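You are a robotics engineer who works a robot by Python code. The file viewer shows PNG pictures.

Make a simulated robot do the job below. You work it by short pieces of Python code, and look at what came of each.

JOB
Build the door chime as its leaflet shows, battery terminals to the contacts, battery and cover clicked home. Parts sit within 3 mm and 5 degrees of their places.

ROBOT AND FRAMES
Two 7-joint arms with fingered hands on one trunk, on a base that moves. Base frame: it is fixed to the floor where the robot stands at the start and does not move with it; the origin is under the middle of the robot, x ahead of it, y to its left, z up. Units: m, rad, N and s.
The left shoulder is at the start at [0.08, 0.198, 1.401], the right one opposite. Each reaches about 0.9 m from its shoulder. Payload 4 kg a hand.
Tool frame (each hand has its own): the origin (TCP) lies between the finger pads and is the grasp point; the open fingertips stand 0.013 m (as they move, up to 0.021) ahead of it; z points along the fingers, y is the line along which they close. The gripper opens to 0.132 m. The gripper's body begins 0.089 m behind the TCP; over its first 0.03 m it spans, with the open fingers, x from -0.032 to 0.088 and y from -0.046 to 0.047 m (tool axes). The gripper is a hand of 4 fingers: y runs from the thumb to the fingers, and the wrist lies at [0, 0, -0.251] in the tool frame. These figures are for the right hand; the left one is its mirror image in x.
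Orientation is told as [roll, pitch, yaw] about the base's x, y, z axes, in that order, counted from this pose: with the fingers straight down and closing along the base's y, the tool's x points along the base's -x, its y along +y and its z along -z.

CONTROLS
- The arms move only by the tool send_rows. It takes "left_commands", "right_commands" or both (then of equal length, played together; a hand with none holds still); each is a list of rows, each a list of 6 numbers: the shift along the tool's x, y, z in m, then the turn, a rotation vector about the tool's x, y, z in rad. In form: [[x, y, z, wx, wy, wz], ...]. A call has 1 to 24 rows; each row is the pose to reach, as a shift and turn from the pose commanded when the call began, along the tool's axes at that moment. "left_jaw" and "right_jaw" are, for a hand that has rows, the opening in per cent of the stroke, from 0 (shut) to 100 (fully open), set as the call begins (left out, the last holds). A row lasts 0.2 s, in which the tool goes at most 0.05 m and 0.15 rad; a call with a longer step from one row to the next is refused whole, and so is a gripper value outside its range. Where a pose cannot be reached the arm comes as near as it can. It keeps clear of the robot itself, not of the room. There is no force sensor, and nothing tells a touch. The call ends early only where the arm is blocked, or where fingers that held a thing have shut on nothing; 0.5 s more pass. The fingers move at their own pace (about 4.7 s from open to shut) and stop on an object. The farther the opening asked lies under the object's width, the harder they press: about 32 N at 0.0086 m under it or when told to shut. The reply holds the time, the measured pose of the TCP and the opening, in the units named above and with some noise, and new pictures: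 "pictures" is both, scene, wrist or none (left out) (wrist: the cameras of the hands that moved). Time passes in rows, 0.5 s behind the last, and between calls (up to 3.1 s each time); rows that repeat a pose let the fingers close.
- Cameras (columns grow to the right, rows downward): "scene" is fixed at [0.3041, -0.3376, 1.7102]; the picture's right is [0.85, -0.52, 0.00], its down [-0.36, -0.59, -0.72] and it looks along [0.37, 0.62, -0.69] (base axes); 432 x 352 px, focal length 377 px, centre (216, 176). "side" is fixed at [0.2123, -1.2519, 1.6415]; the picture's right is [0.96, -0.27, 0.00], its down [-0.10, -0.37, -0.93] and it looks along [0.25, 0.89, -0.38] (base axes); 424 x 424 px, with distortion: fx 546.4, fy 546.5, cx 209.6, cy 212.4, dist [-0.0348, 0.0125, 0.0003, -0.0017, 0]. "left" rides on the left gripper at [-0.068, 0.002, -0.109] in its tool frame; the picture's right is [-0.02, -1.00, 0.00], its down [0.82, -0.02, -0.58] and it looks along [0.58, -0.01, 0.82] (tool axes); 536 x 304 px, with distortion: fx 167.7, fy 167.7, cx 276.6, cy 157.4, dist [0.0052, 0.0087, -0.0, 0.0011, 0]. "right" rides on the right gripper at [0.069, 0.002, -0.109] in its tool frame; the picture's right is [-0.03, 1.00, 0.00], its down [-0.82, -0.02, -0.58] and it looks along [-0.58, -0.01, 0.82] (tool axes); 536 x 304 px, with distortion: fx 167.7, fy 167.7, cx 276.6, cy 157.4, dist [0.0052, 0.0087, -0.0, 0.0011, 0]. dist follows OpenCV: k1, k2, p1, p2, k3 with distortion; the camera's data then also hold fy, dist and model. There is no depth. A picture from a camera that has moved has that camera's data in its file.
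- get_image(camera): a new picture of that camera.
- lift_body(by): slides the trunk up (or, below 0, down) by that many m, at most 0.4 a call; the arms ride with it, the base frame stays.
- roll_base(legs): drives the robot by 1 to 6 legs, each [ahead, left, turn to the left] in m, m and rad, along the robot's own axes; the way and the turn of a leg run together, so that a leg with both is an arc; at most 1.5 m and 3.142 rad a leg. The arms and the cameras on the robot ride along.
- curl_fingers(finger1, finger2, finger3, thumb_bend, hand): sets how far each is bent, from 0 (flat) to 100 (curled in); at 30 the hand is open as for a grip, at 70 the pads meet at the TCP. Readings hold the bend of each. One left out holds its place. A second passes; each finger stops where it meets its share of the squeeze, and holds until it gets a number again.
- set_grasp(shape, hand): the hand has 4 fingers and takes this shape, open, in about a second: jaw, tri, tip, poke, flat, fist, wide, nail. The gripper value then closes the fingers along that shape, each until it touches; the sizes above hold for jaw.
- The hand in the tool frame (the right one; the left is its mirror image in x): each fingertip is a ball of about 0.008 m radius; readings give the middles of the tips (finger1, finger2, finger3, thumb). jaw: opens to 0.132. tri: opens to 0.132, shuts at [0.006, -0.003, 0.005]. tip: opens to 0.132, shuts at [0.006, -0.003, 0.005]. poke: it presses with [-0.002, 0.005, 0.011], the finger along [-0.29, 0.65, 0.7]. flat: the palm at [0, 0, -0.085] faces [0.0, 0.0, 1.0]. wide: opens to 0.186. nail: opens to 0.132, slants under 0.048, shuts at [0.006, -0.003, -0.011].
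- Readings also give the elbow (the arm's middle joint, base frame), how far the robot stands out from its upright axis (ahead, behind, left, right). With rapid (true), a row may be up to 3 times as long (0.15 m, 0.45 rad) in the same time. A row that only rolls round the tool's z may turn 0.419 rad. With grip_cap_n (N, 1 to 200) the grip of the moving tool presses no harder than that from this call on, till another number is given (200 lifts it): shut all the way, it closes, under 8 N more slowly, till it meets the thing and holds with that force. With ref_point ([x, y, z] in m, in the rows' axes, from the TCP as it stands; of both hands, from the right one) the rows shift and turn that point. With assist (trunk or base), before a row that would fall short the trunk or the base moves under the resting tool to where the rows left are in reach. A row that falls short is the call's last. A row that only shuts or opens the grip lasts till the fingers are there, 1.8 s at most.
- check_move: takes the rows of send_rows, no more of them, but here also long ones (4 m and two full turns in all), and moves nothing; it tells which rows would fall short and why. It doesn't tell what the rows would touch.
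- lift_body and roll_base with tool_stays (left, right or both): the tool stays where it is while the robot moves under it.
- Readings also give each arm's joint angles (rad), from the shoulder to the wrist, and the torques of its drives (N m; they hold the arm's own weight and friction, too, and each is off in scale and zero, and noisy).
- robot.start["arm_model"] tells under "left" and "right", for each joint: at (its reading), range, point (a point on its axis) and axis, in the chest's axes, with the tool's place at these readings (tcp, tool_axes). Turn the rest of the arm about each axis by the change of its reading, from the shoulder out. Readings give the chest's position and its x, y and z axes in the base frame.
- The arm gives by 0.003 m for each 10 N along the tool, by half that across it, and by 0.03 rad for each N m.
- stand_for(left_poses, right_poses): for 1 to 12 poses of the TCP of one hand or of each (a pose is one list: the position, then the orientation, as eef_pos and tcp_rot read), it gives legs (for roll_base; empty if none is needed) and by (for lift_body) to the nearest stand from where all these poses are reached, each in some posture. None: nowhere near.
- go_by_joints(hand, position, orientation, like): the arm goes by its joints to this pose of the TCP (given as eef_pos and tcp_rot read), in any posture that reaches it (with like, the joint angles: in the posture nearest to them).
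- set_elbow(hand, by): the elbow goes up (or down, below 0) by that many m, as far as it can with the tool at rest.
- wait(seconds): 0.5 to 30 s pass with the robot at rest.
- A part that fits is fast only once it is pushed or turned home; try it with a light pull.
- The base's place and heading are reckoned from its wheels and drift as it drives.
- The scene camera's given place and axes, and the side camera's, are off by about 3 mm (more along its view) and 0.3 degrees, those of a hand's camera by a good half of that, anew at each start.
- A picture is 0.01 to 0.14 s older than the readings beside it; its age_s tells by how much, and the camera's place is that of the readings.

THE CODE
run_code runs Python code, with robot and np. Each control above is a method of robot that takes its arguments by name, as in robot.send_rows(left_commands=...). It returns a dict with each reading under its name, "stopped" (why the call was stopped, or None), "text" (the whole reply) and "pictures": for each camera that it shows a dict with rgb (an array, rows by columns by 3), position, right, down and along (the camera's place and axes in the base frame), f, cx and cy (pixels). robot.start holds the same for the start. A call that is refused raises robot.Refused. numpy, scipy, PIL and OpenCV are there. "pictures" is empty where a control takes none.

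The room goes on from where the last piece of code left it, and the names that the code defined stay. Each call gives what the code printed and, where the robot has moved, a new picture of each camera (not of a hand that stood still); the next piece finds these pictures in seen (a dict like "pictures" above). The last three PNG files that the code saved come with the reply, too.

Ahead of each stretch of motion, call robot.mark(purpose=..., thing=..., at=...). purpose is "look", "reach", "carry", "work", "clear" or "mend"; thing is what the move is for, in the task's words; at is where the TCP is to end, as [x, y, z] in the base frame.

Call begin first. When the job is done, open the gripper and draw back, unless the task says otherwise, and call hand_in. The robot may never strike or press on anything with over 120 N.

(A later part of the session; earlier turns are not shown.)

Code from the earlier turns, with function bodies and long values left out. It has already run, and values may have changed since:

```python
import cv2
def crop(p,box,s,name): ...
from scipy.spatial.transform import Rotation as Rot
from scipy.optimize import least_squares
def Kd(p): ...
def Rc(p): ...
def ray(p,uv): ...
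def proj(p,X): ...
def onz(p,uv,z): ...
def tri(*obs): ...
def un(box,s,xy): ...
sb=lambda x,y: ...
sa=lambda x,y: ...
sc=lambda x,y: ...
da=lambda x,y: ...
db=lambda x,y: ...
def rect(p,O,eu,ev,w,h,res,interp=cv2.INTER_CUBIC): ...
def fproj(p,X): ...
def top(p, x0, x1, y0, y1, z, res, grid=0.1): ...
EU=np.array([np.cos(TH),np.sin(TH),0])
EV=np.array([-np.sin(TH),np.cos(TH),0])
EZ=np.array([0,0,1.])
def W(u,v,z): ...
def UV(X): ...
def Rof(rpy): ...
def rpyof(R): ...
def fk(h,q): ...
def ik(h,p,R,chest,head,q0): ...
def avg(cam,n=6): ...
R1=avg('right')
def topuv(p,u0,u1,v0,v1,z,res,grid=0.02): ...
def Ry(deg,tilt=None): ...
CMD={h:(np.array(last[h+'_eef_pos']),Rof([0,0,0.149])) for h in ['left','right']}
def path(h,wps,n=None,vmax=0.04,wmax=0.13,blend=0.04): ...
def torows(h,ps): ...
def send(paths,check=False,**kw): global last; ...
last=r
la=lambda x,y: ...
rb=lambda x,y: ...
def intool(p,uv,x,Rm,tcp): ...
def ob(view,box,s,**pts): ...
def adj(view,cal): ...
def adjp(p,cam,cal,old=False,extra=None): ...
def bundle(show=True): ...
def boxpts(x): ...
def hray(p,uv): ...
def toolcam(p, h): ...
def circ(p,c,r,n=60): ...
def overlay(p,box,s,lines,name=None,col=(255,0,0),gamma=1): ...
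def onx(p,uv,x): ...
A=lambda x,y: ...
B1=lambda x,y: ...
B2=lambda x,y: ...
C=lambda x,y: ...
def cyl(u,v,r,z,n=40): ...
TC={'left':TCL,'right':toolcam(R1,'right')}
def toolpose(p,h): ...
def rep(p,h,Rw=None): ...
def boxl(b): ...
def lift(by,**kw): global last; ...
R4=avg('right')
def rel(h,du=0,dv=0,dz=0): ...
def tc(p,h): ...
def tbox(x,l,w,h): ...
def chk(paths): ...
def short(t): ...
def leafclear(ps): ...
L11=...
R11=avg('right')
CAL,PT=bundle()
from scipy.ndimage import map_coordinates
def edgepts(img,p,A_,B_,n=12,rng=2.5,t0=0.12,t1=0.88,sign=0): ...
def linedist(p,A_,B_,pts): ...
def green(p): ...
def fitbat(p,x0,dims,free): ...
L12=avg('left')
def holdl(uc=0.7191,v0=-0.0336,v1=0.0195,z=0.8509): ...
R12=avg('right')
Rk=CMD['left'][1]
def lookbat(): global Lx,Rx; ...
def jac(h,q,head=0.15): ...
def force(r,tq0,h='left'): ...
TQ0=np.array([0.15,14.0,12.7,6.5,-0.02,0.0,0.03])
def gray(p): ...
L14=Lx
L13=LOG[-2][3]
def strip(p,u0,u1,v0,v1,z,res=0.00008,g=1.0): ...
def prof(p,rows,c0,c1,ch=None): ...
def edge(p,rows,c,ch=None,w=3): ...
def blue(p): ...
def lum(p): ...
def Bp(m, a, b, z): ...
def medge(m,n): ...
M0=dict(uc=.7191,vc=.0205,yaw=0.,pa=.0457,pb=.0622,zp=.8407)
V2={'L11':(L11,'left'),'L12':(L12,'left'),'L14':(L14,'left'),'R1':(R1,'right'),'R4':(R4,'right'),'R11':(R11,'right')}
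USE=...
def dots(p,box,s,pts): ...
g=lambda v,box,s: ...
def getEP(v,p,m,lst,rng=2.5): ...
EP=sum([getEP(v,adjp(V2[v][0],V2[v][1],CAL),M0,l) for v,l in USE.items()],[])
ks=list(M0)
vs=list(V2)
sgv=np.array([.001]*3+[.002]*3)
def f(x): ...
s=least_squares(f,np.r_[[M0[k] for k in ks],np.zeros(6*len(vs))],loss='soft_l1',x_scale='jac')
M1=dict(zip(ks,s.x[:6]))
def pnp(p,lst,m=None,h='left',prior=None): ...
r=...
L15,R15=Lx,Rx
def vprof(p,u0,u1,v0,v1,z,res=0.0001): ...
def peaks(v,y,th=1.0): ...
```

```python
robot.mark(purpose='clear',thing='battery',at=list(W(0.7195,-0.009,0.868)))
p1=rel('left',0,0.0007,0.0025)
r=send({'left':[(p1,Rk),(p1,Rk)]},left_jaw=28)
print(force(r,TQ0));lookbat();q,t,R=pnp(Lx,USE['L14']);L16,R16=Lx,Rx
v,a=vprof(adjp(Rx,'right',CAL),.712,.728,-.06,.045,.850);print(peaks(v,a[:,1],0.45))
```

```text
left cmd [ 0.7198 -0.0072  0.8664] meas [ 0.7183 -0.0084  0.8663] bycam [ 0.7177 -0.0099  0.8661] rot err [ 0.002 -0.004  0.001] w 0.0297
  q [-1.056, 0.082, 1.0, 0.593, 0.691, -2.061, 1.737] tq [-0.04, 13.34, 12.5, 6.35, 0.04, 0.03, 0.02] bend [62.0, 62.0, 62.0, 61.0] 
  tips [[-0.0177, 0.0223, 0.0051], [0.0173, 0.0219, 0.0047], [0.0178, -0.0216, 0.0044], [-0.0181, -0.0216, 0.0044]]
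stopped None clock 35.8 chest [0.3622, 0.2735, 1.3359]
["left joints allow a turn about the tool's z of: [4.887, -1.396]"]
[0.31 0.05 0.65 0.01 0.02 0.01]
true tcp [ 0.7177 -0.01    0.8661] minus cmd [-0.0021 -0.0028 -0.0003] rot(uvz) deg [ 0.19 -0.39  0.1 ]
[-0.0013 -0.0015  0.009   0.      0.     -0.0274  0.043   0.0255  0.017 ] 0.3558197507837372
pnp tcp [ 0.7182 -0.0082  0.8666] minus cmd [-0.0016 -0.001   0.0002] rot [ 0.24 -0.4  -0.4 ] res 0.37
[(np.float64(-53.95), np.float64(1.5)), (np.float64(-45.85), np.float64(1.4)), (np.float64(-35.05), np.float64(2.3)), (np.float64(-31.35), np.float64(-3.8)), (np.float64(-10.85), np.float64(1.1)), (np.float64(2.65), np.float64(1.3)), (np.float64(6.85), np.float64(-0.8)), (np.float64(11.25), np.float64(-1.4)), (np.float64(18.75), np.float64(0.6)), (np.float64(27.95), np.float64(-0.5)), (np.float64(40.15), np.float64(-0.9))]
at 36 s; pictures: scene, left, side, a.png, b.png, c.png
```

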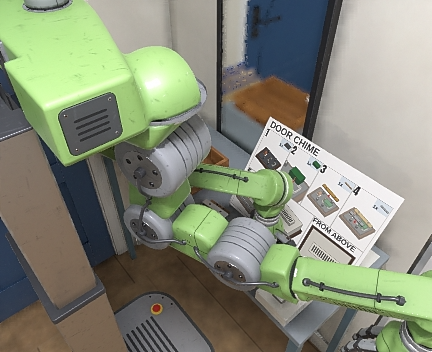

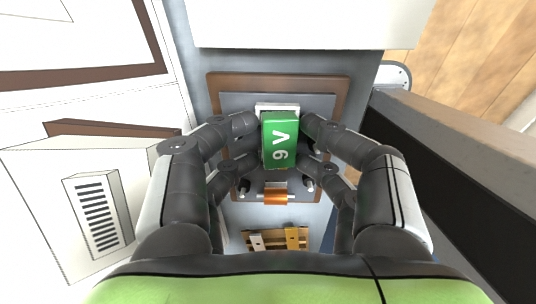

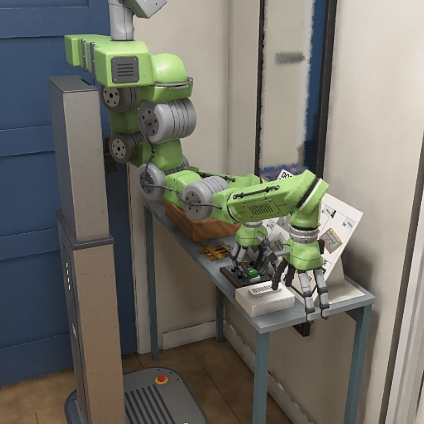

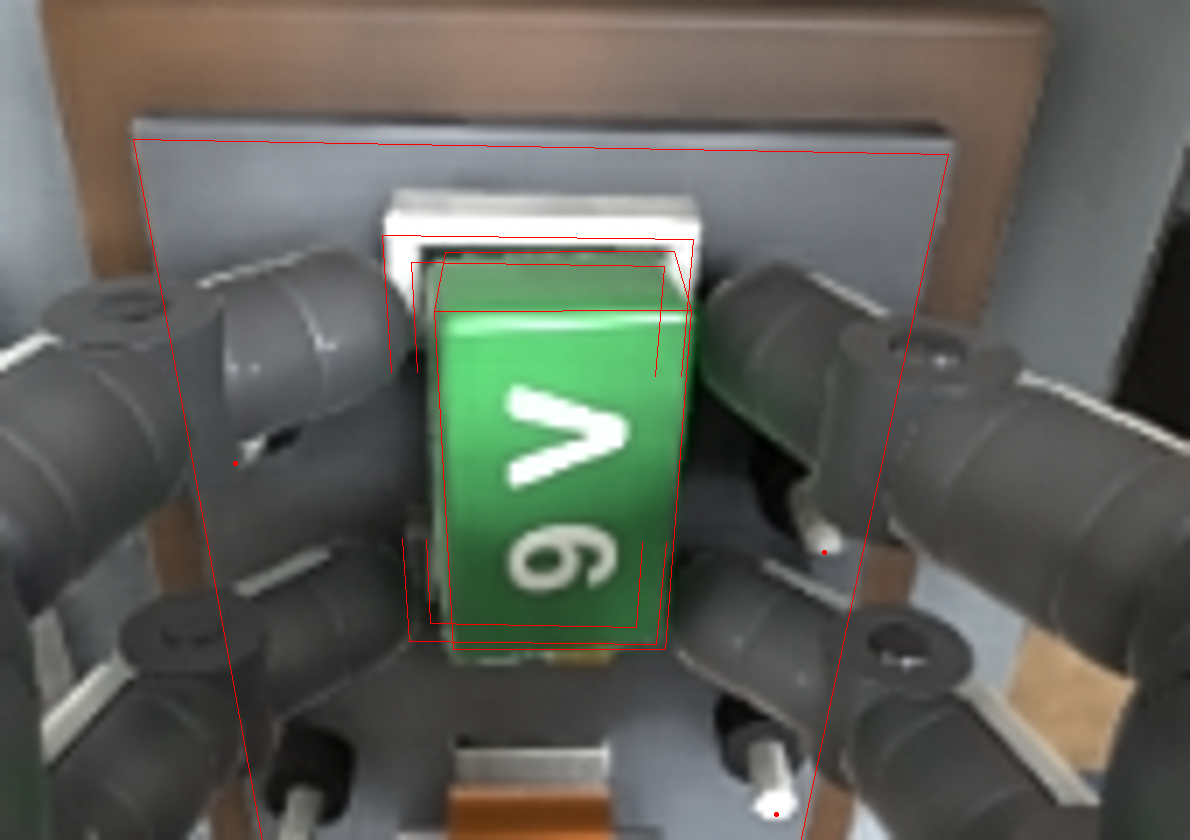

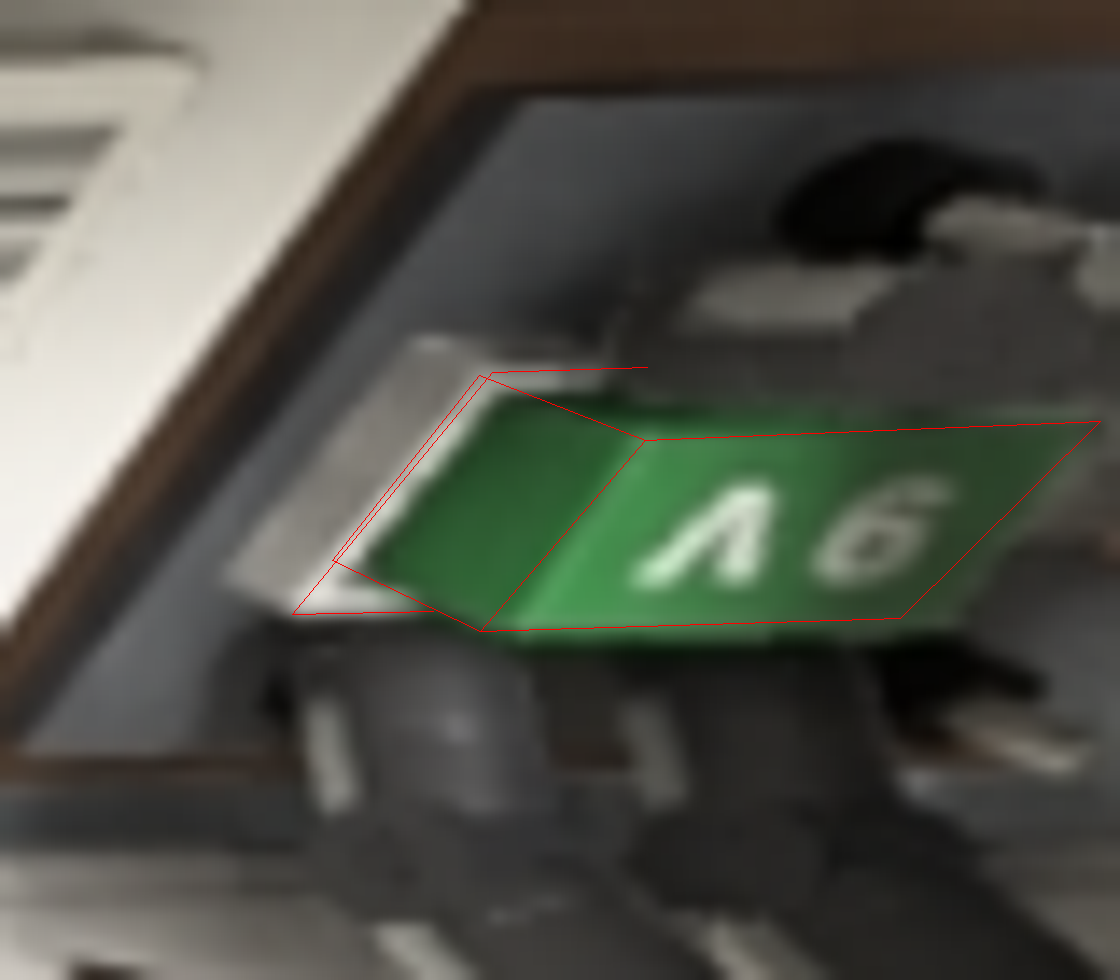

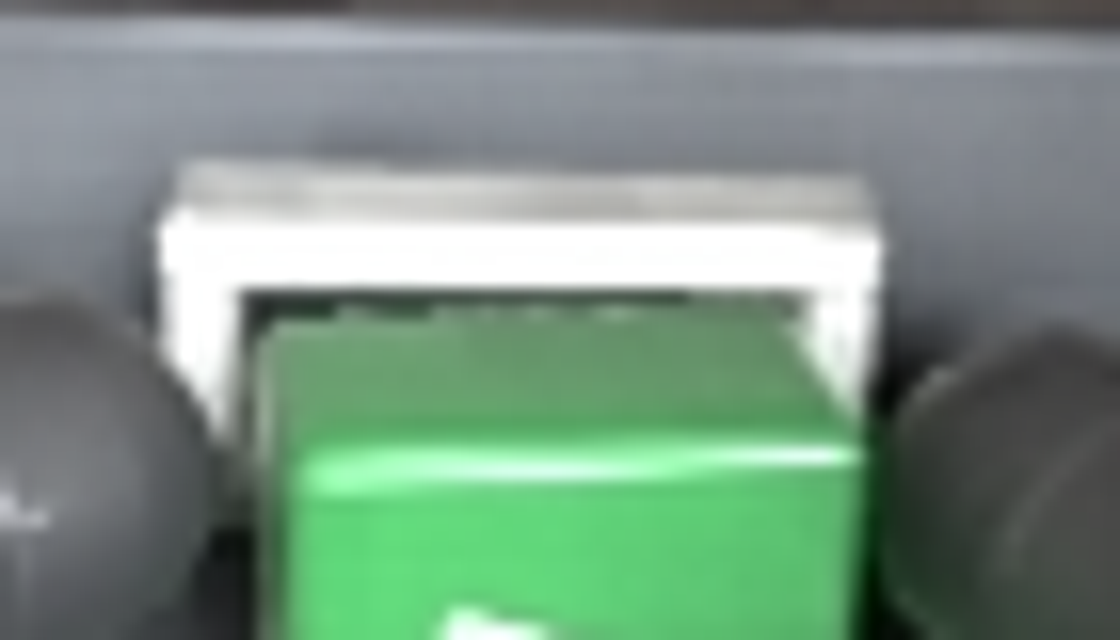

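```python
lookbat();q,t,R=pnp(Lx,USE['L14']);L17,R17=Lx,Rx
overlay(q,(225,90,335,185),11,[],'a.png',gamma=0.75)
overlay(R17,(456,105,536,175),14,[],'b.png',gamma=0.7)
v,a=vprof(adjp(Rx,'right',CAL),.712,.728,-.06,.045,.850);print([(float(x),float(y)) for x,y in peaks(v,a[:,1],0.45)])
overlay(avg('side'),(216,245,280,292),18,[],'c.png',gamma=0.7)
```

```text
true tcp [ 0.7177 -0.01    0.8661] minus cmd [-0.0021 -0.0028 -0.0003] rot(uvz) deg [ 0.19 -0.39  0.1 ]
[-0.0013 -0.0015  0.009   0.      0.     -0.0285  0.0428  0.0255  0.017 ] 0.3461504589811138
pnp tcp [ 0.7182 -0.0082  0.8666] minus cmd [-0.0016 -0.001   0.0002] rot [ 0.24 -0.4  -0.4 ] res 0.37
[(-53.95, 1.6), (-45.85, 1.4), (-35.05, 2.4), (-31.35, -3.9), (-10.85, 1.2), (2.65, 1.3), (6.75, -0.9), (11.25, -1.4), (18.75, 0.6), (27.85, -0.5), (40.25, -0.9)]
at 36 s; pictures: a.png, b.png, c.png
```

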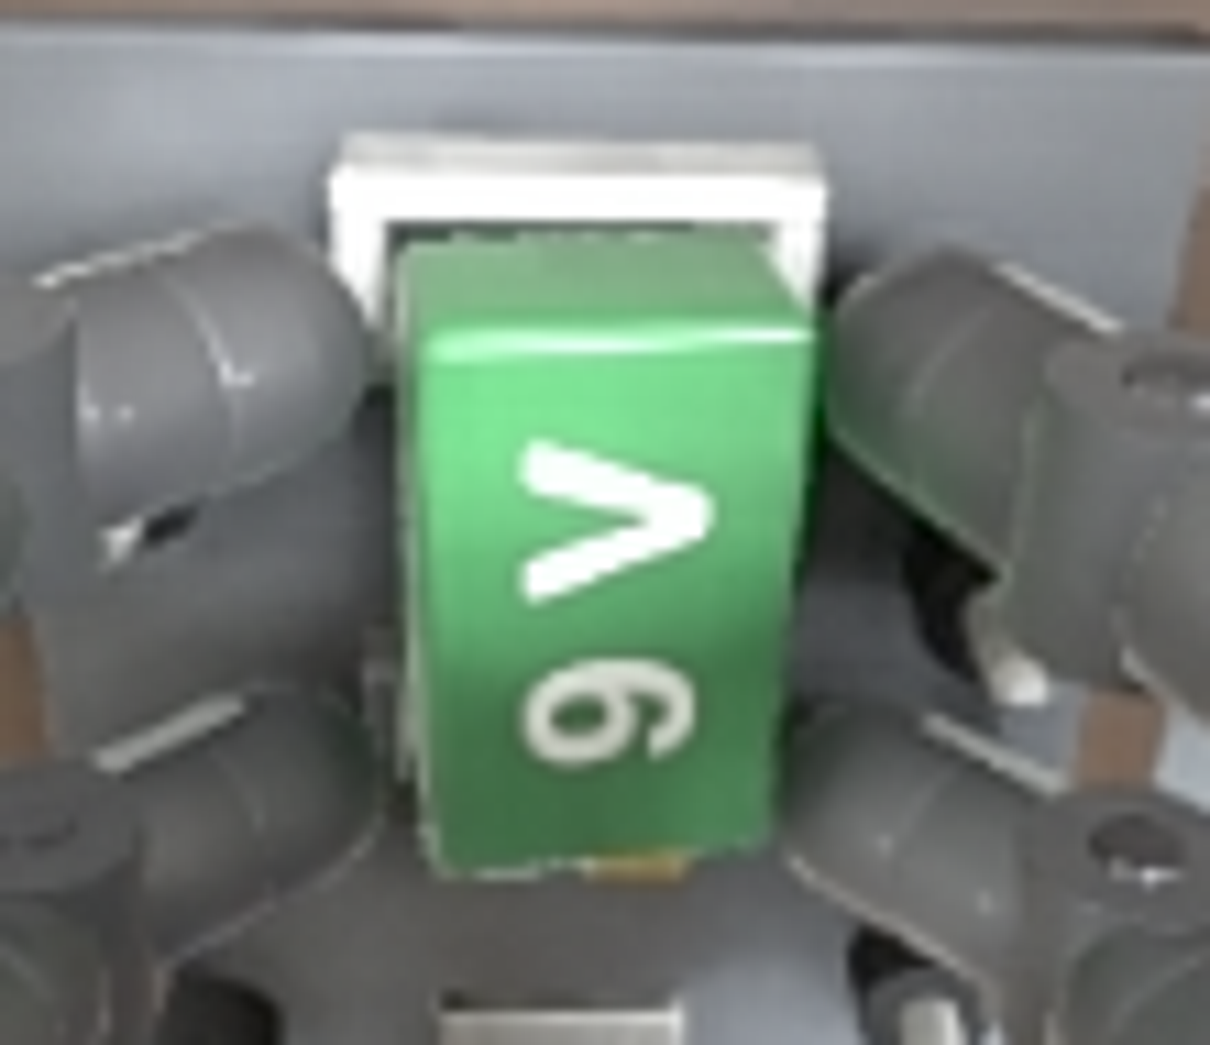

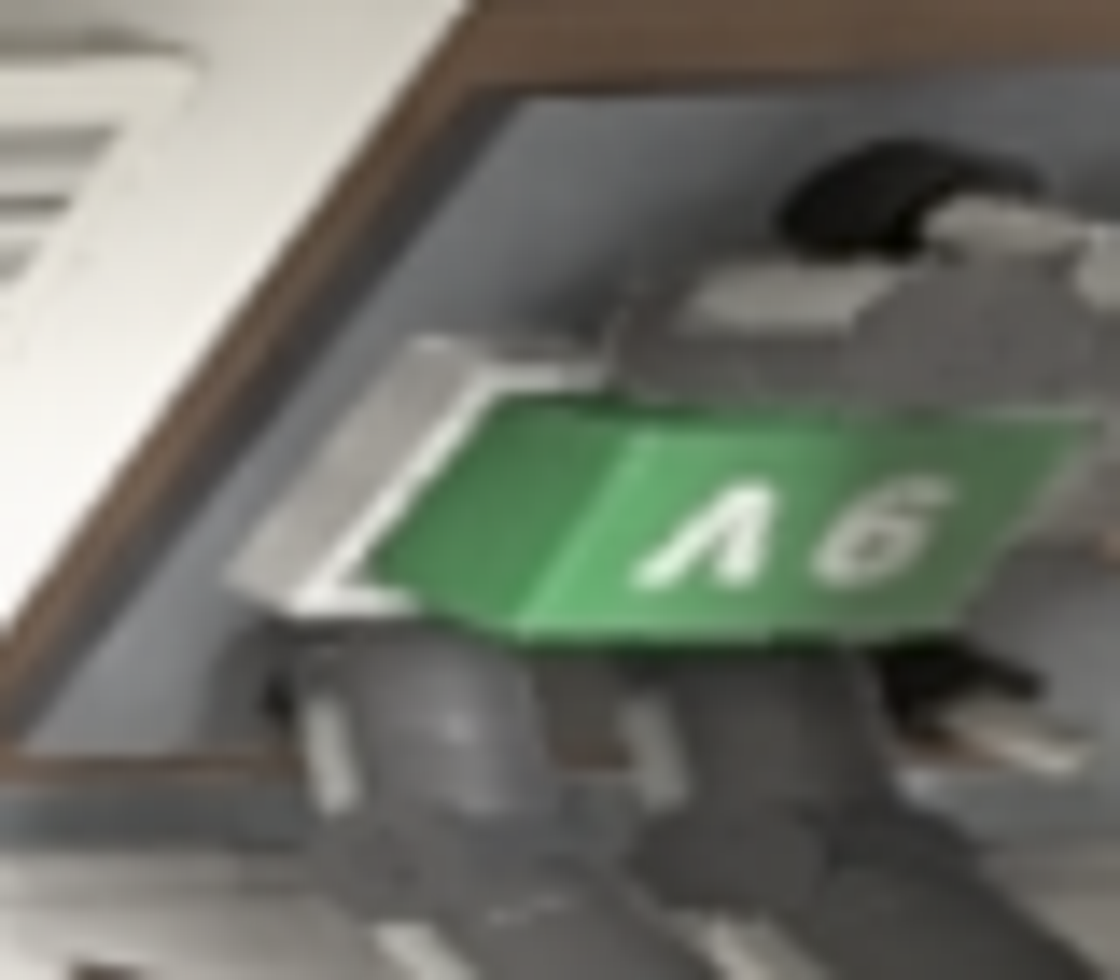

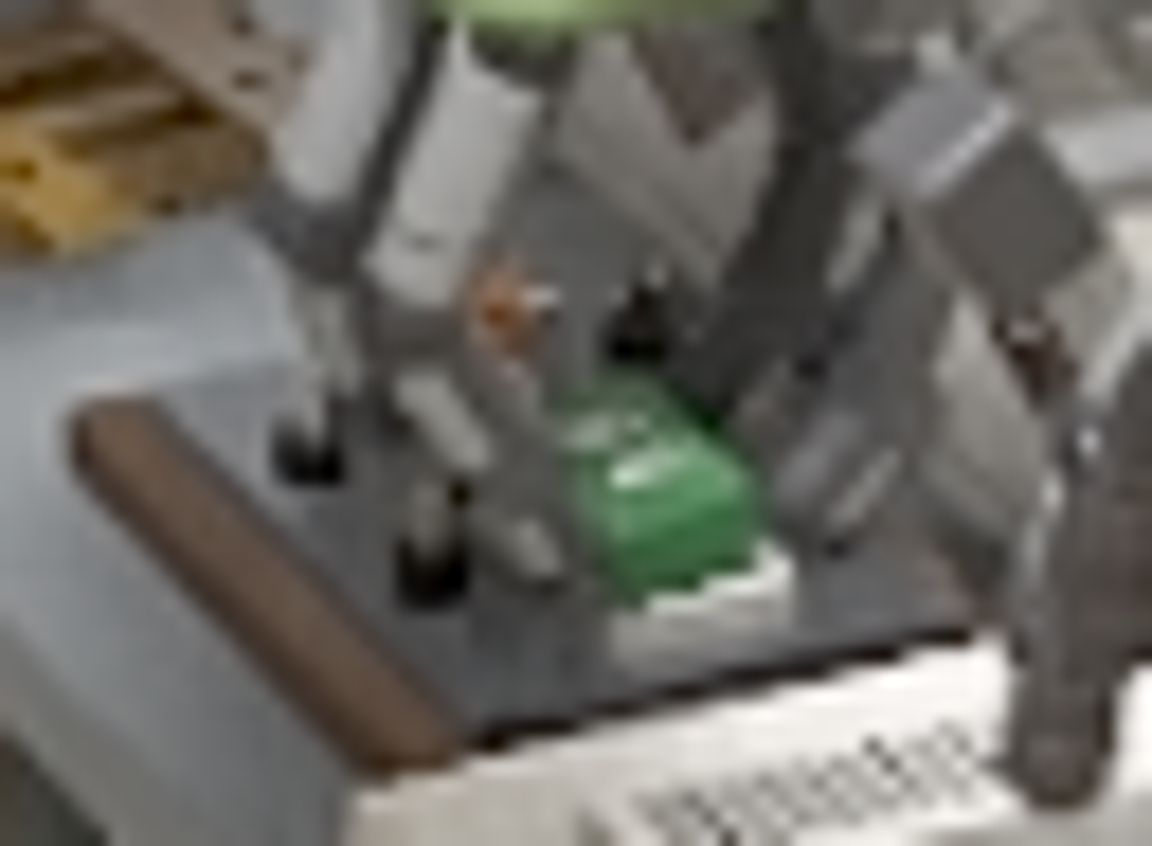

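```python
def wbox(x,l=.0435,w=.0265,h=.0172):
    R=Rot.from_rotvec(x[3:6]).as_matrix()
    return {n1+n2+n3:W(*(x[:3]+R@np.array([s2*w/2,s1*l/2,s3*h/2]))) for n1,s1 in [('F',1),('N',-1)] for n2,s2 in [('O',1),('I',-1)] for n3,s3 in [('t',1),('b',-1)]}
# photometric alignment of the label: template from the held state
def labelgrid(x):
    R=Rot.from_rotvec(x[3:6]).as_matrix();a,b=np.meshgrid(np.linspace(-.0105,.0105,43),np.linspace(-.018,.018,73))
    X=x[:3]+np.c_[a.ravel(),b.ravel(),np.full(a.size,.0086)]@R.T
    return X[:,:1]*EU+X[:,1:2]*EV+X[:,2:]*EZ
from scipy.ndimage import gaussian_filter as gf2
def samp(p,x,sm):
    uv=fproj(p,labelgrid(x));a=map_coordinates(np.log(np.asarray(p['rgb'],float)[...,0]+20),[uv[:,1],uv[:,0]],order=1).reshape(73,43)
    a=gf2(a,sm)-gf2(a,9);return (a/a.std()).ravel()
q12,t,R=pnp(L12,USE['L12']);x12=np.r_[UV(t+R@[-.0003,-.0004,.0088]),UV(Rot.from_matrix(R@Ry(-90).T).as_rotvec())+[0,0,.011]]
def rcam(p):
    ex=np.zeros(3);q=adjp(p,'right',CAL);E=getEP('x',q,M1,[('pR',.03,.97),('pN',.03,.5),('pF',.03,.15)])
    s=least_squares(lambda x:np.concatenate([x/.001]+[linedist(adjp(p,'right',CAL,False,np.r_[x,0,0,0]),*medge(M1,n),e)/0.3 for v,n,e in E]),ex,loss='soft_l1',x_scale=.001)
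    return adjp(p,'right',CAL,False,np.r_[s.x,0,0,0])
TL_,TR_=samp(q12,x12,1.2),samp(rcam(R12),x12,1.5)
def batpose(L,R_,x0,use='L14',ql=None):
    ql=pnp(L,USE[use])[0] if ql is None else ql;qr=rcam(R_)
    s=least_squares(lambda x:np.r_[samp(ql,x,1.2)-TL_,samp(qr,x,1.5)-TR_],x0,x_scale=[.001]*3+[.03]*3,diff_step=None)
    b=wbox(s.x);print('centre',s.x[:3],'rot',np.degrees(s.x[3:]).round(1),'rms',s.fun.std().round(2),{k:UV(v).round(4).tolist() for k,v in b.items() if k[2]=='b'});return s.x,ql,qr
print(x12)
batpose(L15,R15,x12+[0,-.0005,-.0055,0,0,0])
x17,ql,qr=batpose(L17,R17,x12+[-.001,-.0005,-.0055,0,-.13,0])
overlay(ql,(225,90,335,185),11,boxl(wbox(x17))+holdl(.7194,-.0336,.0199,.8513),'a.png',gamma=0.75)
overlay(qr,(456,105,536,175),14,boxl(wbox(x17))+holdl(.7194,-.0336,.0199,.8513),'b.png',gamma=0.7)
```

```text
pnp tcp [ 0.7189 -0.008   0.8721] minus cmd [-0.0009 -0.0008  0.0057] rot [ 0.22 -0.29 -0.55] res 0.34
[ 0.7186 -0.0082  0.8633  0.0038 -0.005   0.0014]
pnp tcp [ 0.7192 -0.0087  0.8659] minus cmd [-0.0006 -0.0015 -0.0005] rot [ 0.32 -0.54 -0.49] res 0.47
centre [ 0.7192 -0.0088  0.8575] rot [ 0.4 -1.  -1.1] rms 0.6 {'FOb': [0.733, 0.0128, 0.8493], 'FIb': [0.7065, 0.0133, 0.8489], 'NOb': [0.7322, -0.0307, 0.849], 'NIb': [0.7057, -0.0302, 0.8485]}
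pnp tcp [ 0.7182 -0.0082  0.8666] minus cmd [-0.0016 -0.001   0.0002] rot [ 0.24 -0.4  -0.4 ] res 0.37
centre [ 0.7176 -0.0085  0.8571] rot [ 0.3 -9.  -0.5] rms 0.6 {'FOb': [0.7322, 0.0132, 0.8508], 'FIb': [0.706, 0.0134, 0.8467], 'NOb': [0.7318, -0.0303, 0.8505], 'NIb': [0.7057, -0.0301, 0.8464]}
at 36 s; pictures: a.png, b.png
```

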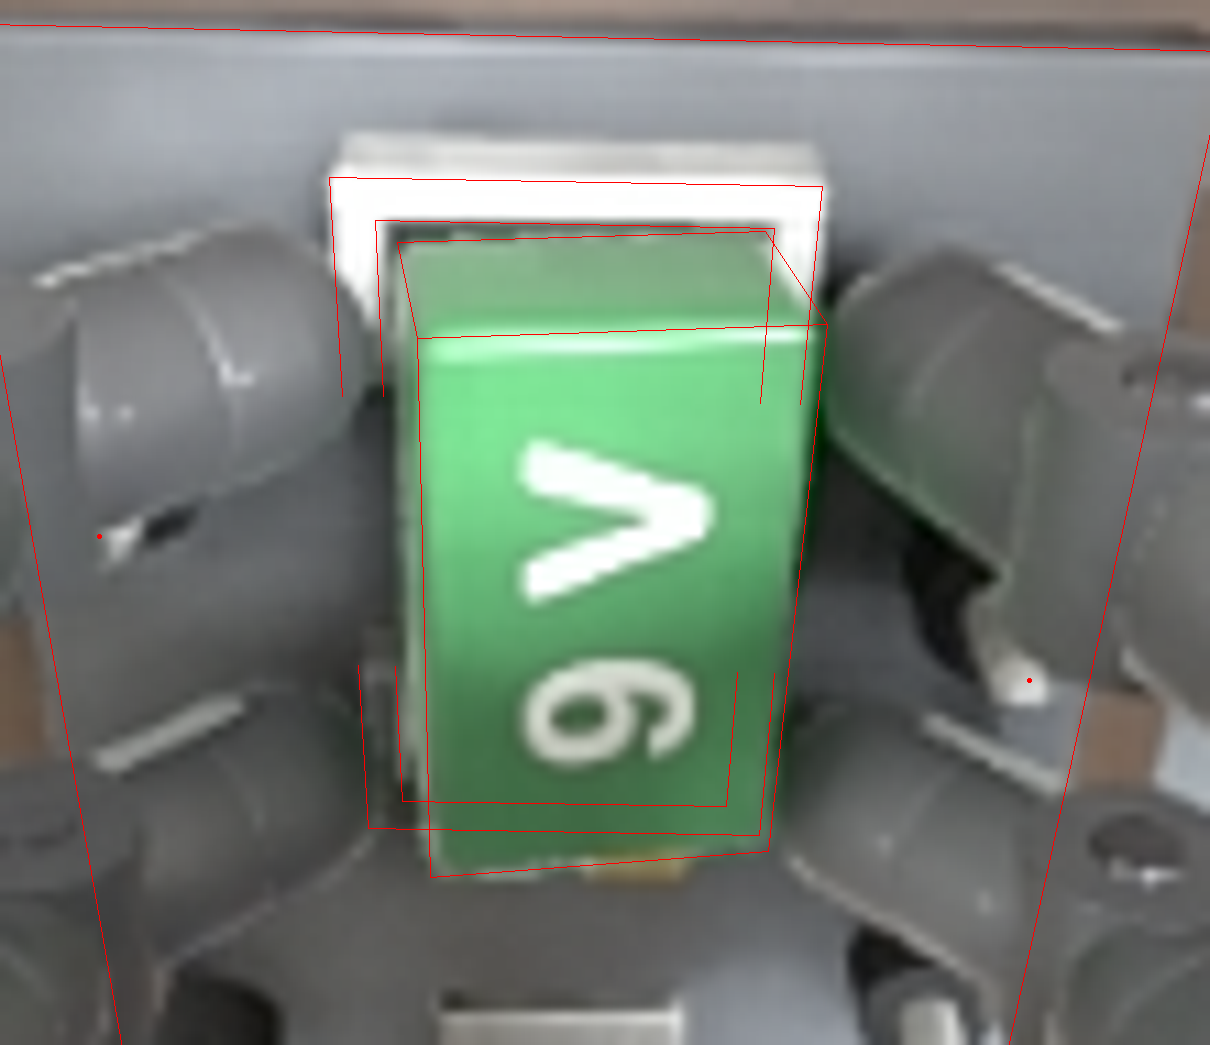

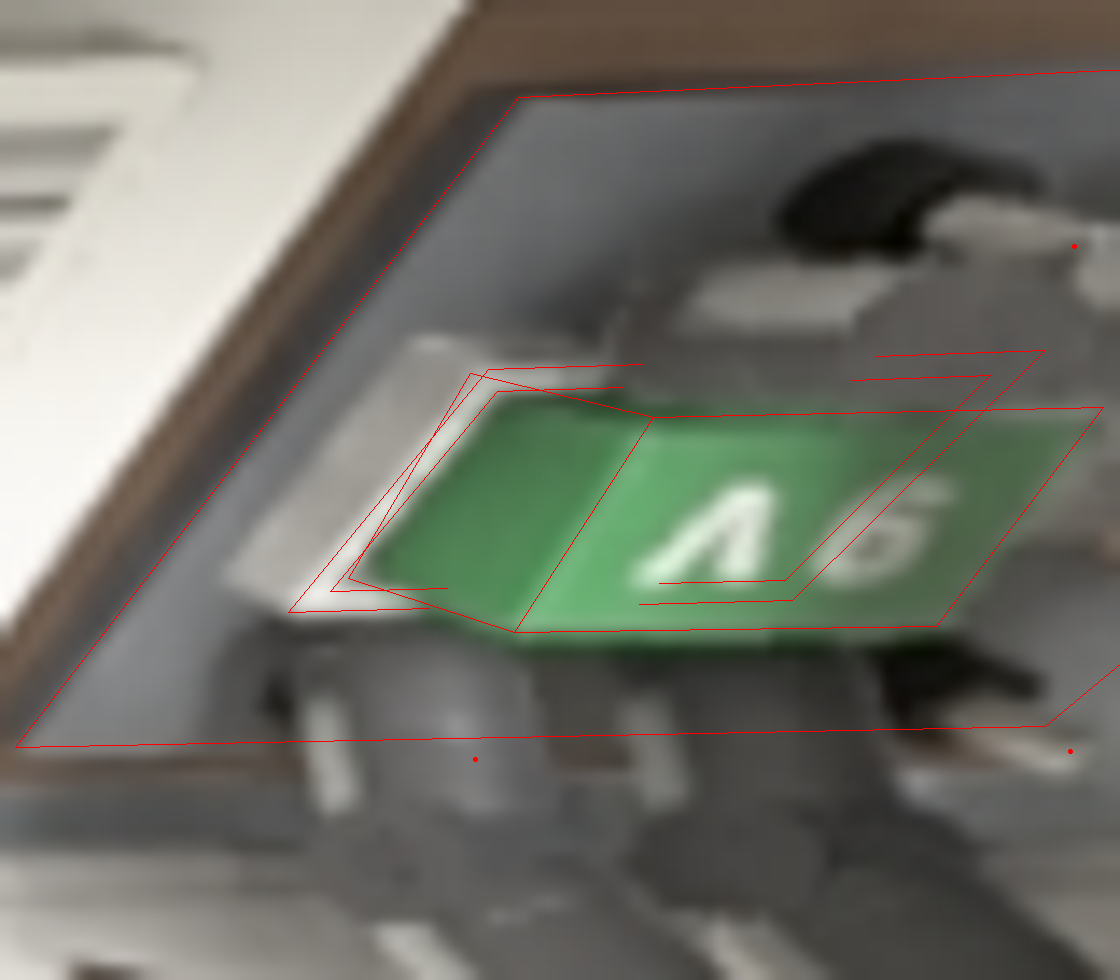

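```python
robot.mark(purpose='reach',thing='battery',at=list(W(0.7192,-0.0085,0.882)))
r=send({'left':[(W(0.7196,-0.0072,0.8675),Rk),(W(0.7196,-0.0072,0.873),Rk),(W(0.7198,-0.0072,0.881),Rk),(W(0.7200,-0.0072,0.8855),Rk)]})
r=send({'left':[CMD['left']]},left_jaw=0,grip_cap_n=30)
L18=avg('left');R18=avg('right');print(force(r,TQ0))
q,t,R=pnp(L18,USE['L12'])
overlay(q,(200,60,360,190),7,boxl(wbox(x17))+holdl(.7194,-.0336,.0199,.8513),'a.png',gamma=0.75)
overlay(rcam(R18),(456,105,536,175),14,boxl(wbox(x17)),'b.png',gamma=0.7)
```

```text
left cmd [ 0.72   -0.0072  0.8855] meas [ 0.7182 -0.0071  0.8849] bycam [ 0.7178 -0.0086  0.8853] rot err [ 0.002 -0.002 -0.   ] w 0.0379
  q [-1.054, 0.068, 1.058, 0.588, 0.721, -2.115, 1.768] tq [-0.49, 13.77, 12.19, 5.91, 0.06, -0.04, 0.08] bend [59.0, 59.0, 59.0, 58.0] 
  tips [[-0.0182, 0.0262, 0.005], [0.0173, 0.0269, 0.0049], [0.0179, -0.0256, 0.0044], [-0.0178, -0.0259, 0.0052]]
stopped None clock 37.0 chest [0.3623, 0.2735, 1.336]
["left joints allow a turn about the tool's z of: [5.061, -1.396]"]
left cmd [ 0.72   -0.0072  0.8855] meas [ 0.718  -0.0073  0.8847] bycam [ 0.718 -0.009  0.885] rot err [ 0.001 -0.005 -0.   ] w 0.0003
  q [-1.056, 0.07, 1.056, 0.586, 0.723, -2.115, 1.768] tq [0.28, 13.49, 12.66, 6.62, 0.02, 0.04, 0.05] bend [71.0, 71.0, 71.0, 70.0] 
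  tips [[-0.0181, 0.0049, 0.0049], [0.0176, 0.0055, 0.0051], [0.0185, -0.0046, 0.0059], [-0.0177, -0.0057, 0.0055]]
stopped None clock 39.4 chest [0.3622, 0.2735, 1.336]
["left joints allow a turn about the tool's z of: [5.061, -1.396]"]
[ 0.07 -0.07  0.14  0.04 -0.01 -0.02]
pnp tcp [ 0.7185 -0.0079  0.8852] minus cmd [-0.0015 -0.0007 -0.0003] rot [ 0.15 -0.3  -0.15] res 0.54
at 39 s; pictures: scene, left, side, a.png, b.png
```

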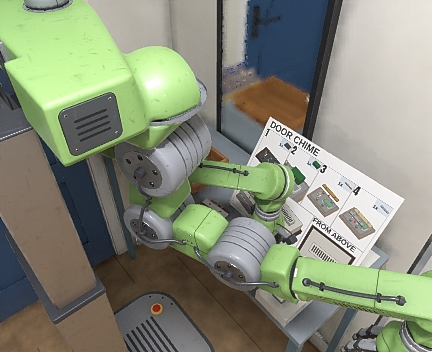

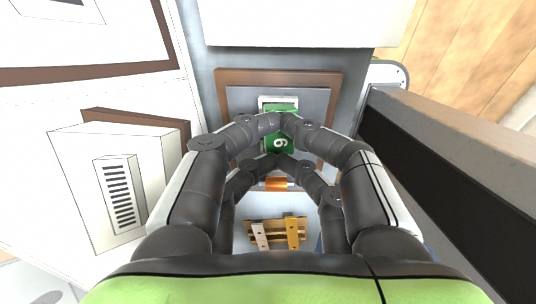

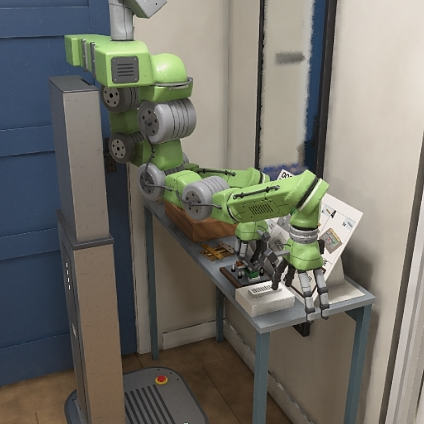

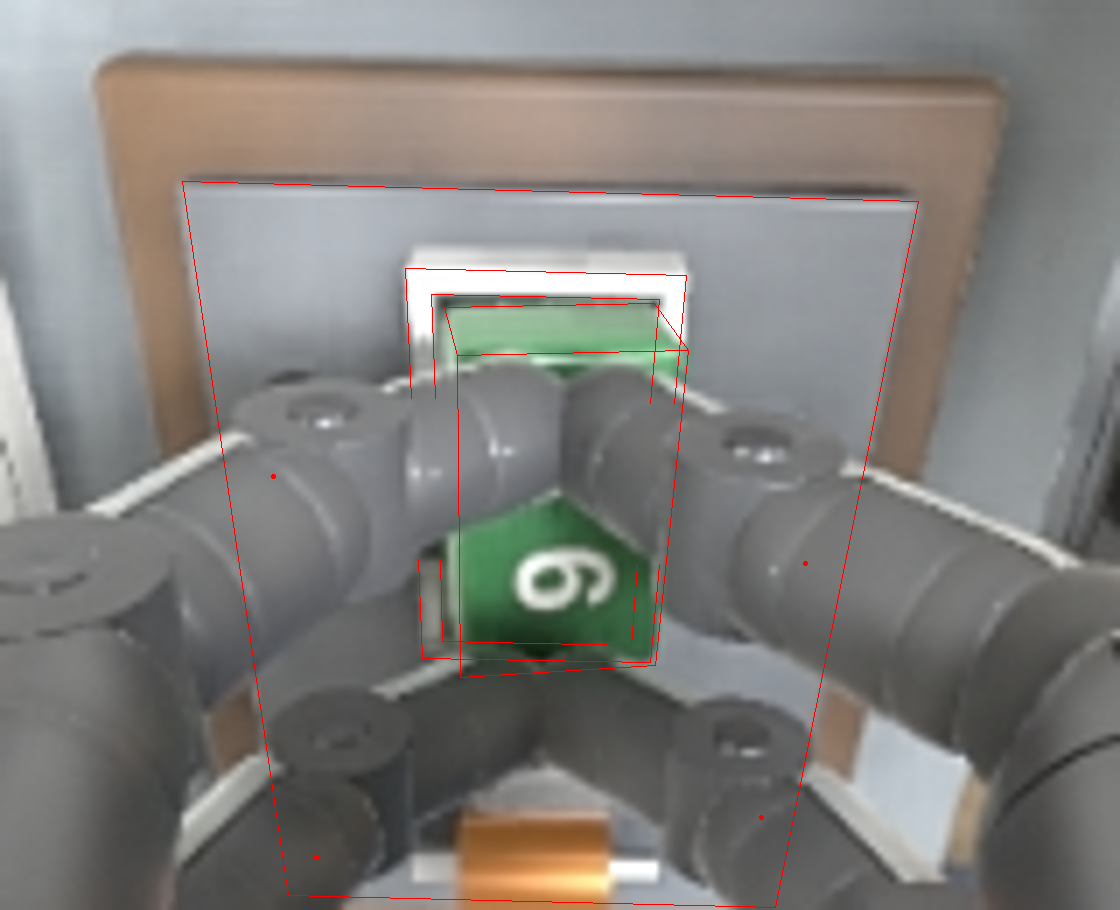

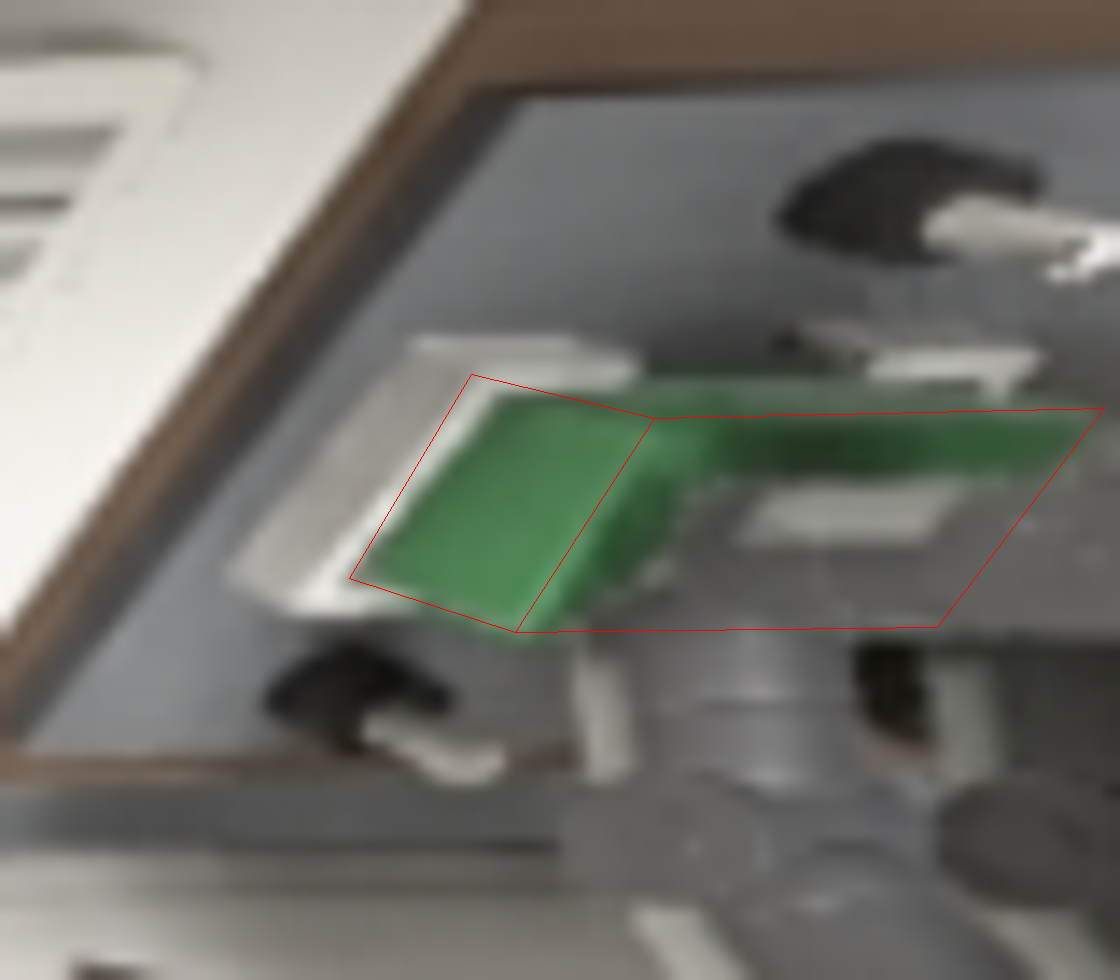

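```python
robot.mark(purpose='work',thing='battery',at=list(W(0.72,-0.0085,0.87)))
TQ0=np.array([0.1,13.7,12.6,6.45,0.02,0.02,0.04])
r=send({'left':[(W(u,-0.0077,z),Rk) for u,z in [(.7196,.8815),(.7201,.8795),(.721,.878),(.7215,.876),(.7215,.8735),(.7215,.871)]]})
def lookpress(use='L12'):
    global Lx,Rx,q,t,R
    Lx=avg('left');Rx=avg('right');print('F',force(last,TQ0))
    q,t,R=pnp(Lx,USE[use]);xs=np.array([.7194,-.009,.8503,0,0,0]);xu=xs+[0,0,.007,0,0,0]
    overlay(q,(200,60,360,190),7,boxl(wbox(xs)),'a.png',gamma=0.75)
    overlay(rcam(Rx),(456,105,536,175),14,boxl(wbox(xs))[:1]+boxl(wbox(xu))[:1],'b.png',gamma=0.7)
lookpress()
```

```text
left cmd [ 0.7215 -0.0077  0.871 ] meas [ 0.7196 -0.0095  0.8726] bycam [ 0.7189 -0.0105  0.8745] rot err [-0.001 -0.005 -0.   ] w 0.0003
  q [-1.052, 0.084, 1.021, 0.583, 0.702, -2.077, 1.742] tq [1.08, 10.61, 10.14, 5.07, -0.54, -0.16, -0.01] bend [72.0, 72.0, 72.0, 71.0] 
  tips [[-0.0179, 0.0034, 0.004], [0.0181, 0.0053, 0.0038], [0.0174, -0.0036, 0.0039], [-0.0183, -0.0049, 0.0039]]
stopped None clock 41.0 chest [0.3591, 0.2722, 1.3351]
["left joints allow a turn about the tool's z of: [4.887, -1.396]"]
F [-2.3  -0.42  5.9   0.03  0.03  0.04]
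pnp tcp [ 0.7195 -0.0091  0.8742] minus cmd [-0.002  -0.0014  0.0032] rot [ 0.01 -0.39 -0.63] res 0.52
at 41 s; pictures: scene, left, side, a.png, b.png
```

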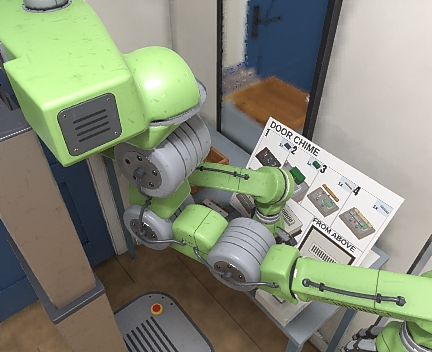

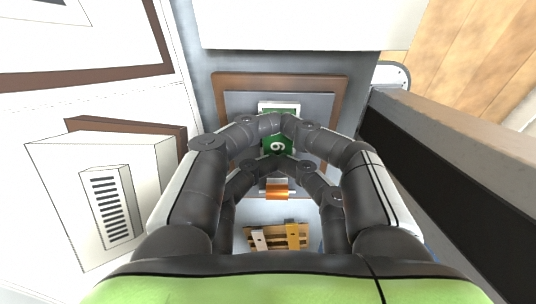

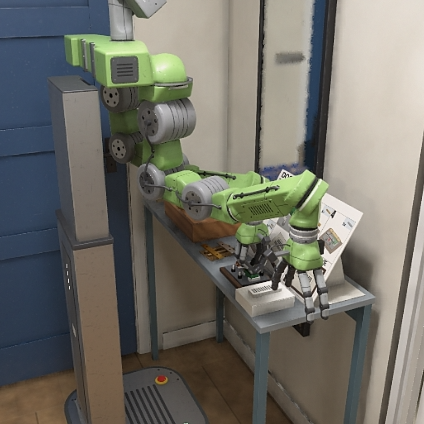

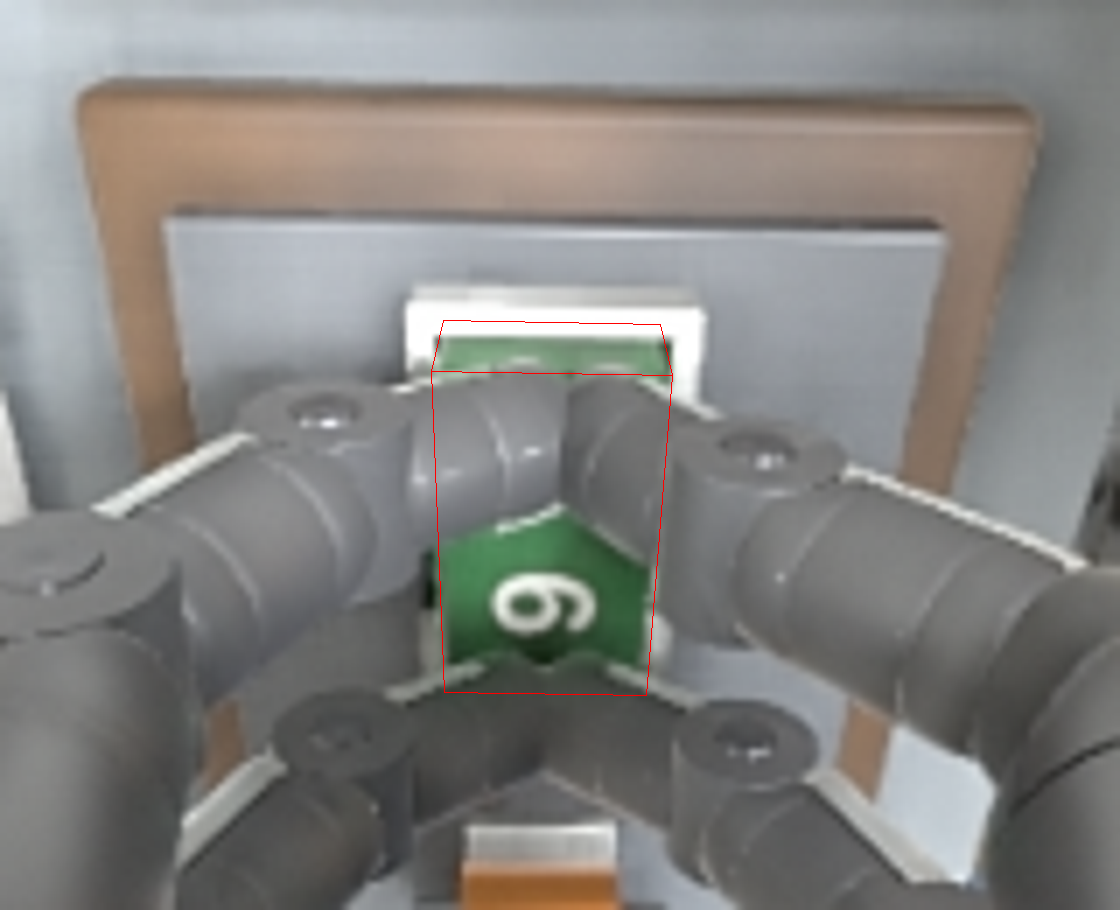

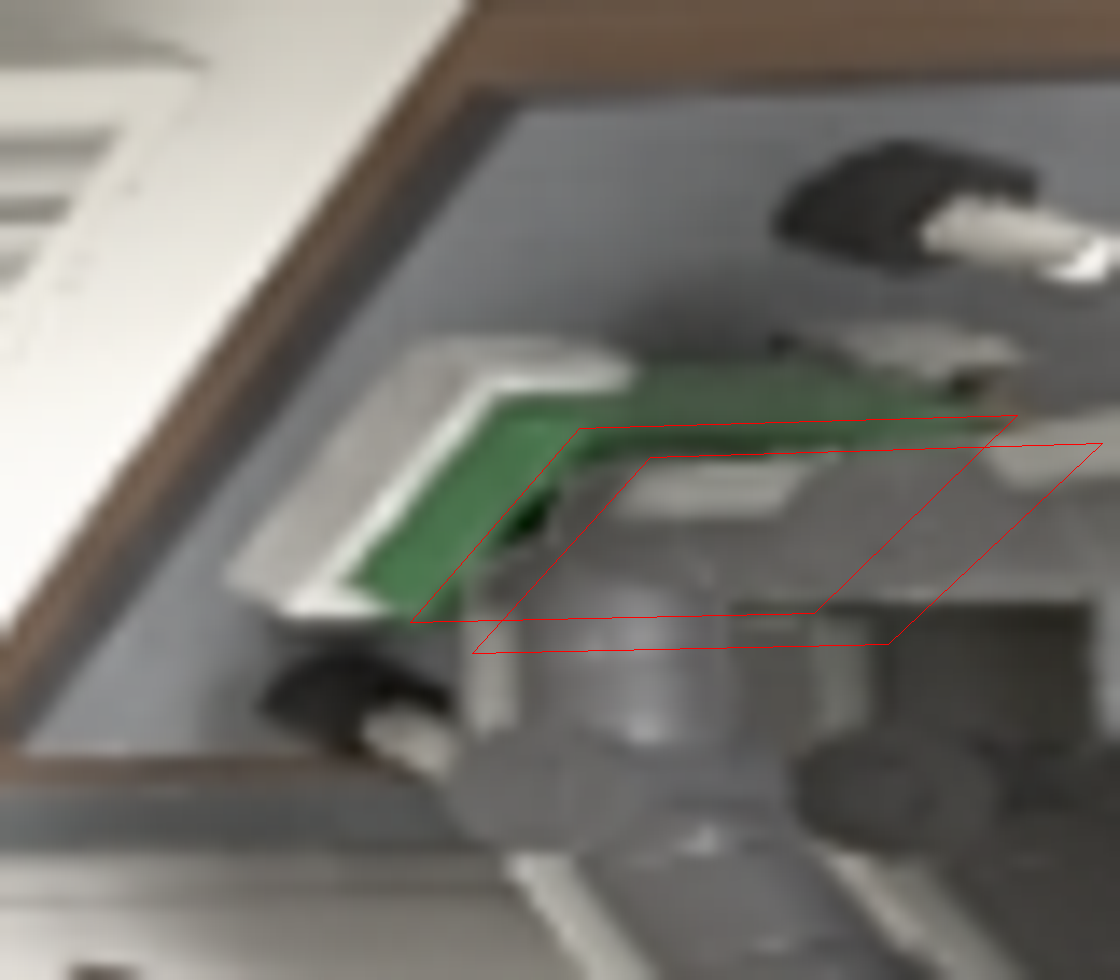

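```python
L19,R19=Lx,Rx
r=send({'left':[(W(u,-0.0076,z),Rk) for u,z in [(.7212,.8687),(.721,.8664),(.721,.864)]]})
lookpress();L20,R20=Lx,Rx
for p in (R15,R19,R20):
    v,a=vprof(rcam(p),.714,.73,-.06,.01,.850);print([(float(x),float(y)) for x,y in peaks(v,a[:,1],0.3)])
```

```text
left cmd [ 0.721  -0.0076  0.864 ] meas [ 0.7198 -0.0095  0.8723] bycam [ 0.7195 -0.0093  0.8734] rot err [ 0.    -0.002 -0.002] w 0.0003
  q [-1.051, 0.094, 1.011, 0.578, 0.7, -2.07, 1.735] tq [1.39, 4.87, 4.01, 1.01, -0.49, 0.42, 0.01] bend [72.0, 72.0, 72.0, 71.0] 
  tips [[-0.0179, 0.0034, 0.004], [0.0182, 0.0039, 0.0033], [0.018, -0.0046, 0.0041], [-0.0183, -0.0049, 0.0039]]
stopped None clock 42.0 chest [0.3596, 0.2725, 1.3372]
["left joints allow a turn about the tool's z of: [4.887, -1.396]"]
F [-4.07  2.47 21.22  0.05 -0.03  0.02]
pnp tcp [ 0.7199 -0.0091  0.8738] minus cmd [-0.0011 -0.0015  0.0098] rot [-0.14 -0.32 -0.7 ] res 0.47
[(-59.35, -0.6), (-52.75, 1.5), (-44.65, 1.4), (-33.85, 1.7), (-30.05, -3.5), (-8.25, 1.0), (5.35, 0.7), (9.45, -0.6)]
[(-59.35, -0.5), (-52.85, 1.5), (-44.75, 1.5), (-33.95, 2.2), (-30.15, -3.9), (-16.95, -1.4), (-13.05, 0.4), (-6.95, 0.6)]
[(-59.35, -0.5), (-52.85, 1.5), (-44.75, 1.5), (-34.05, 2.3), (-30.25, -4.0), (-17.35, -1.2), (-13.45, 0.3), (-6.85, 0.6), (9.35, -0.3)]
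at 42 s; pictures: scene, side, a.png, b.png
```

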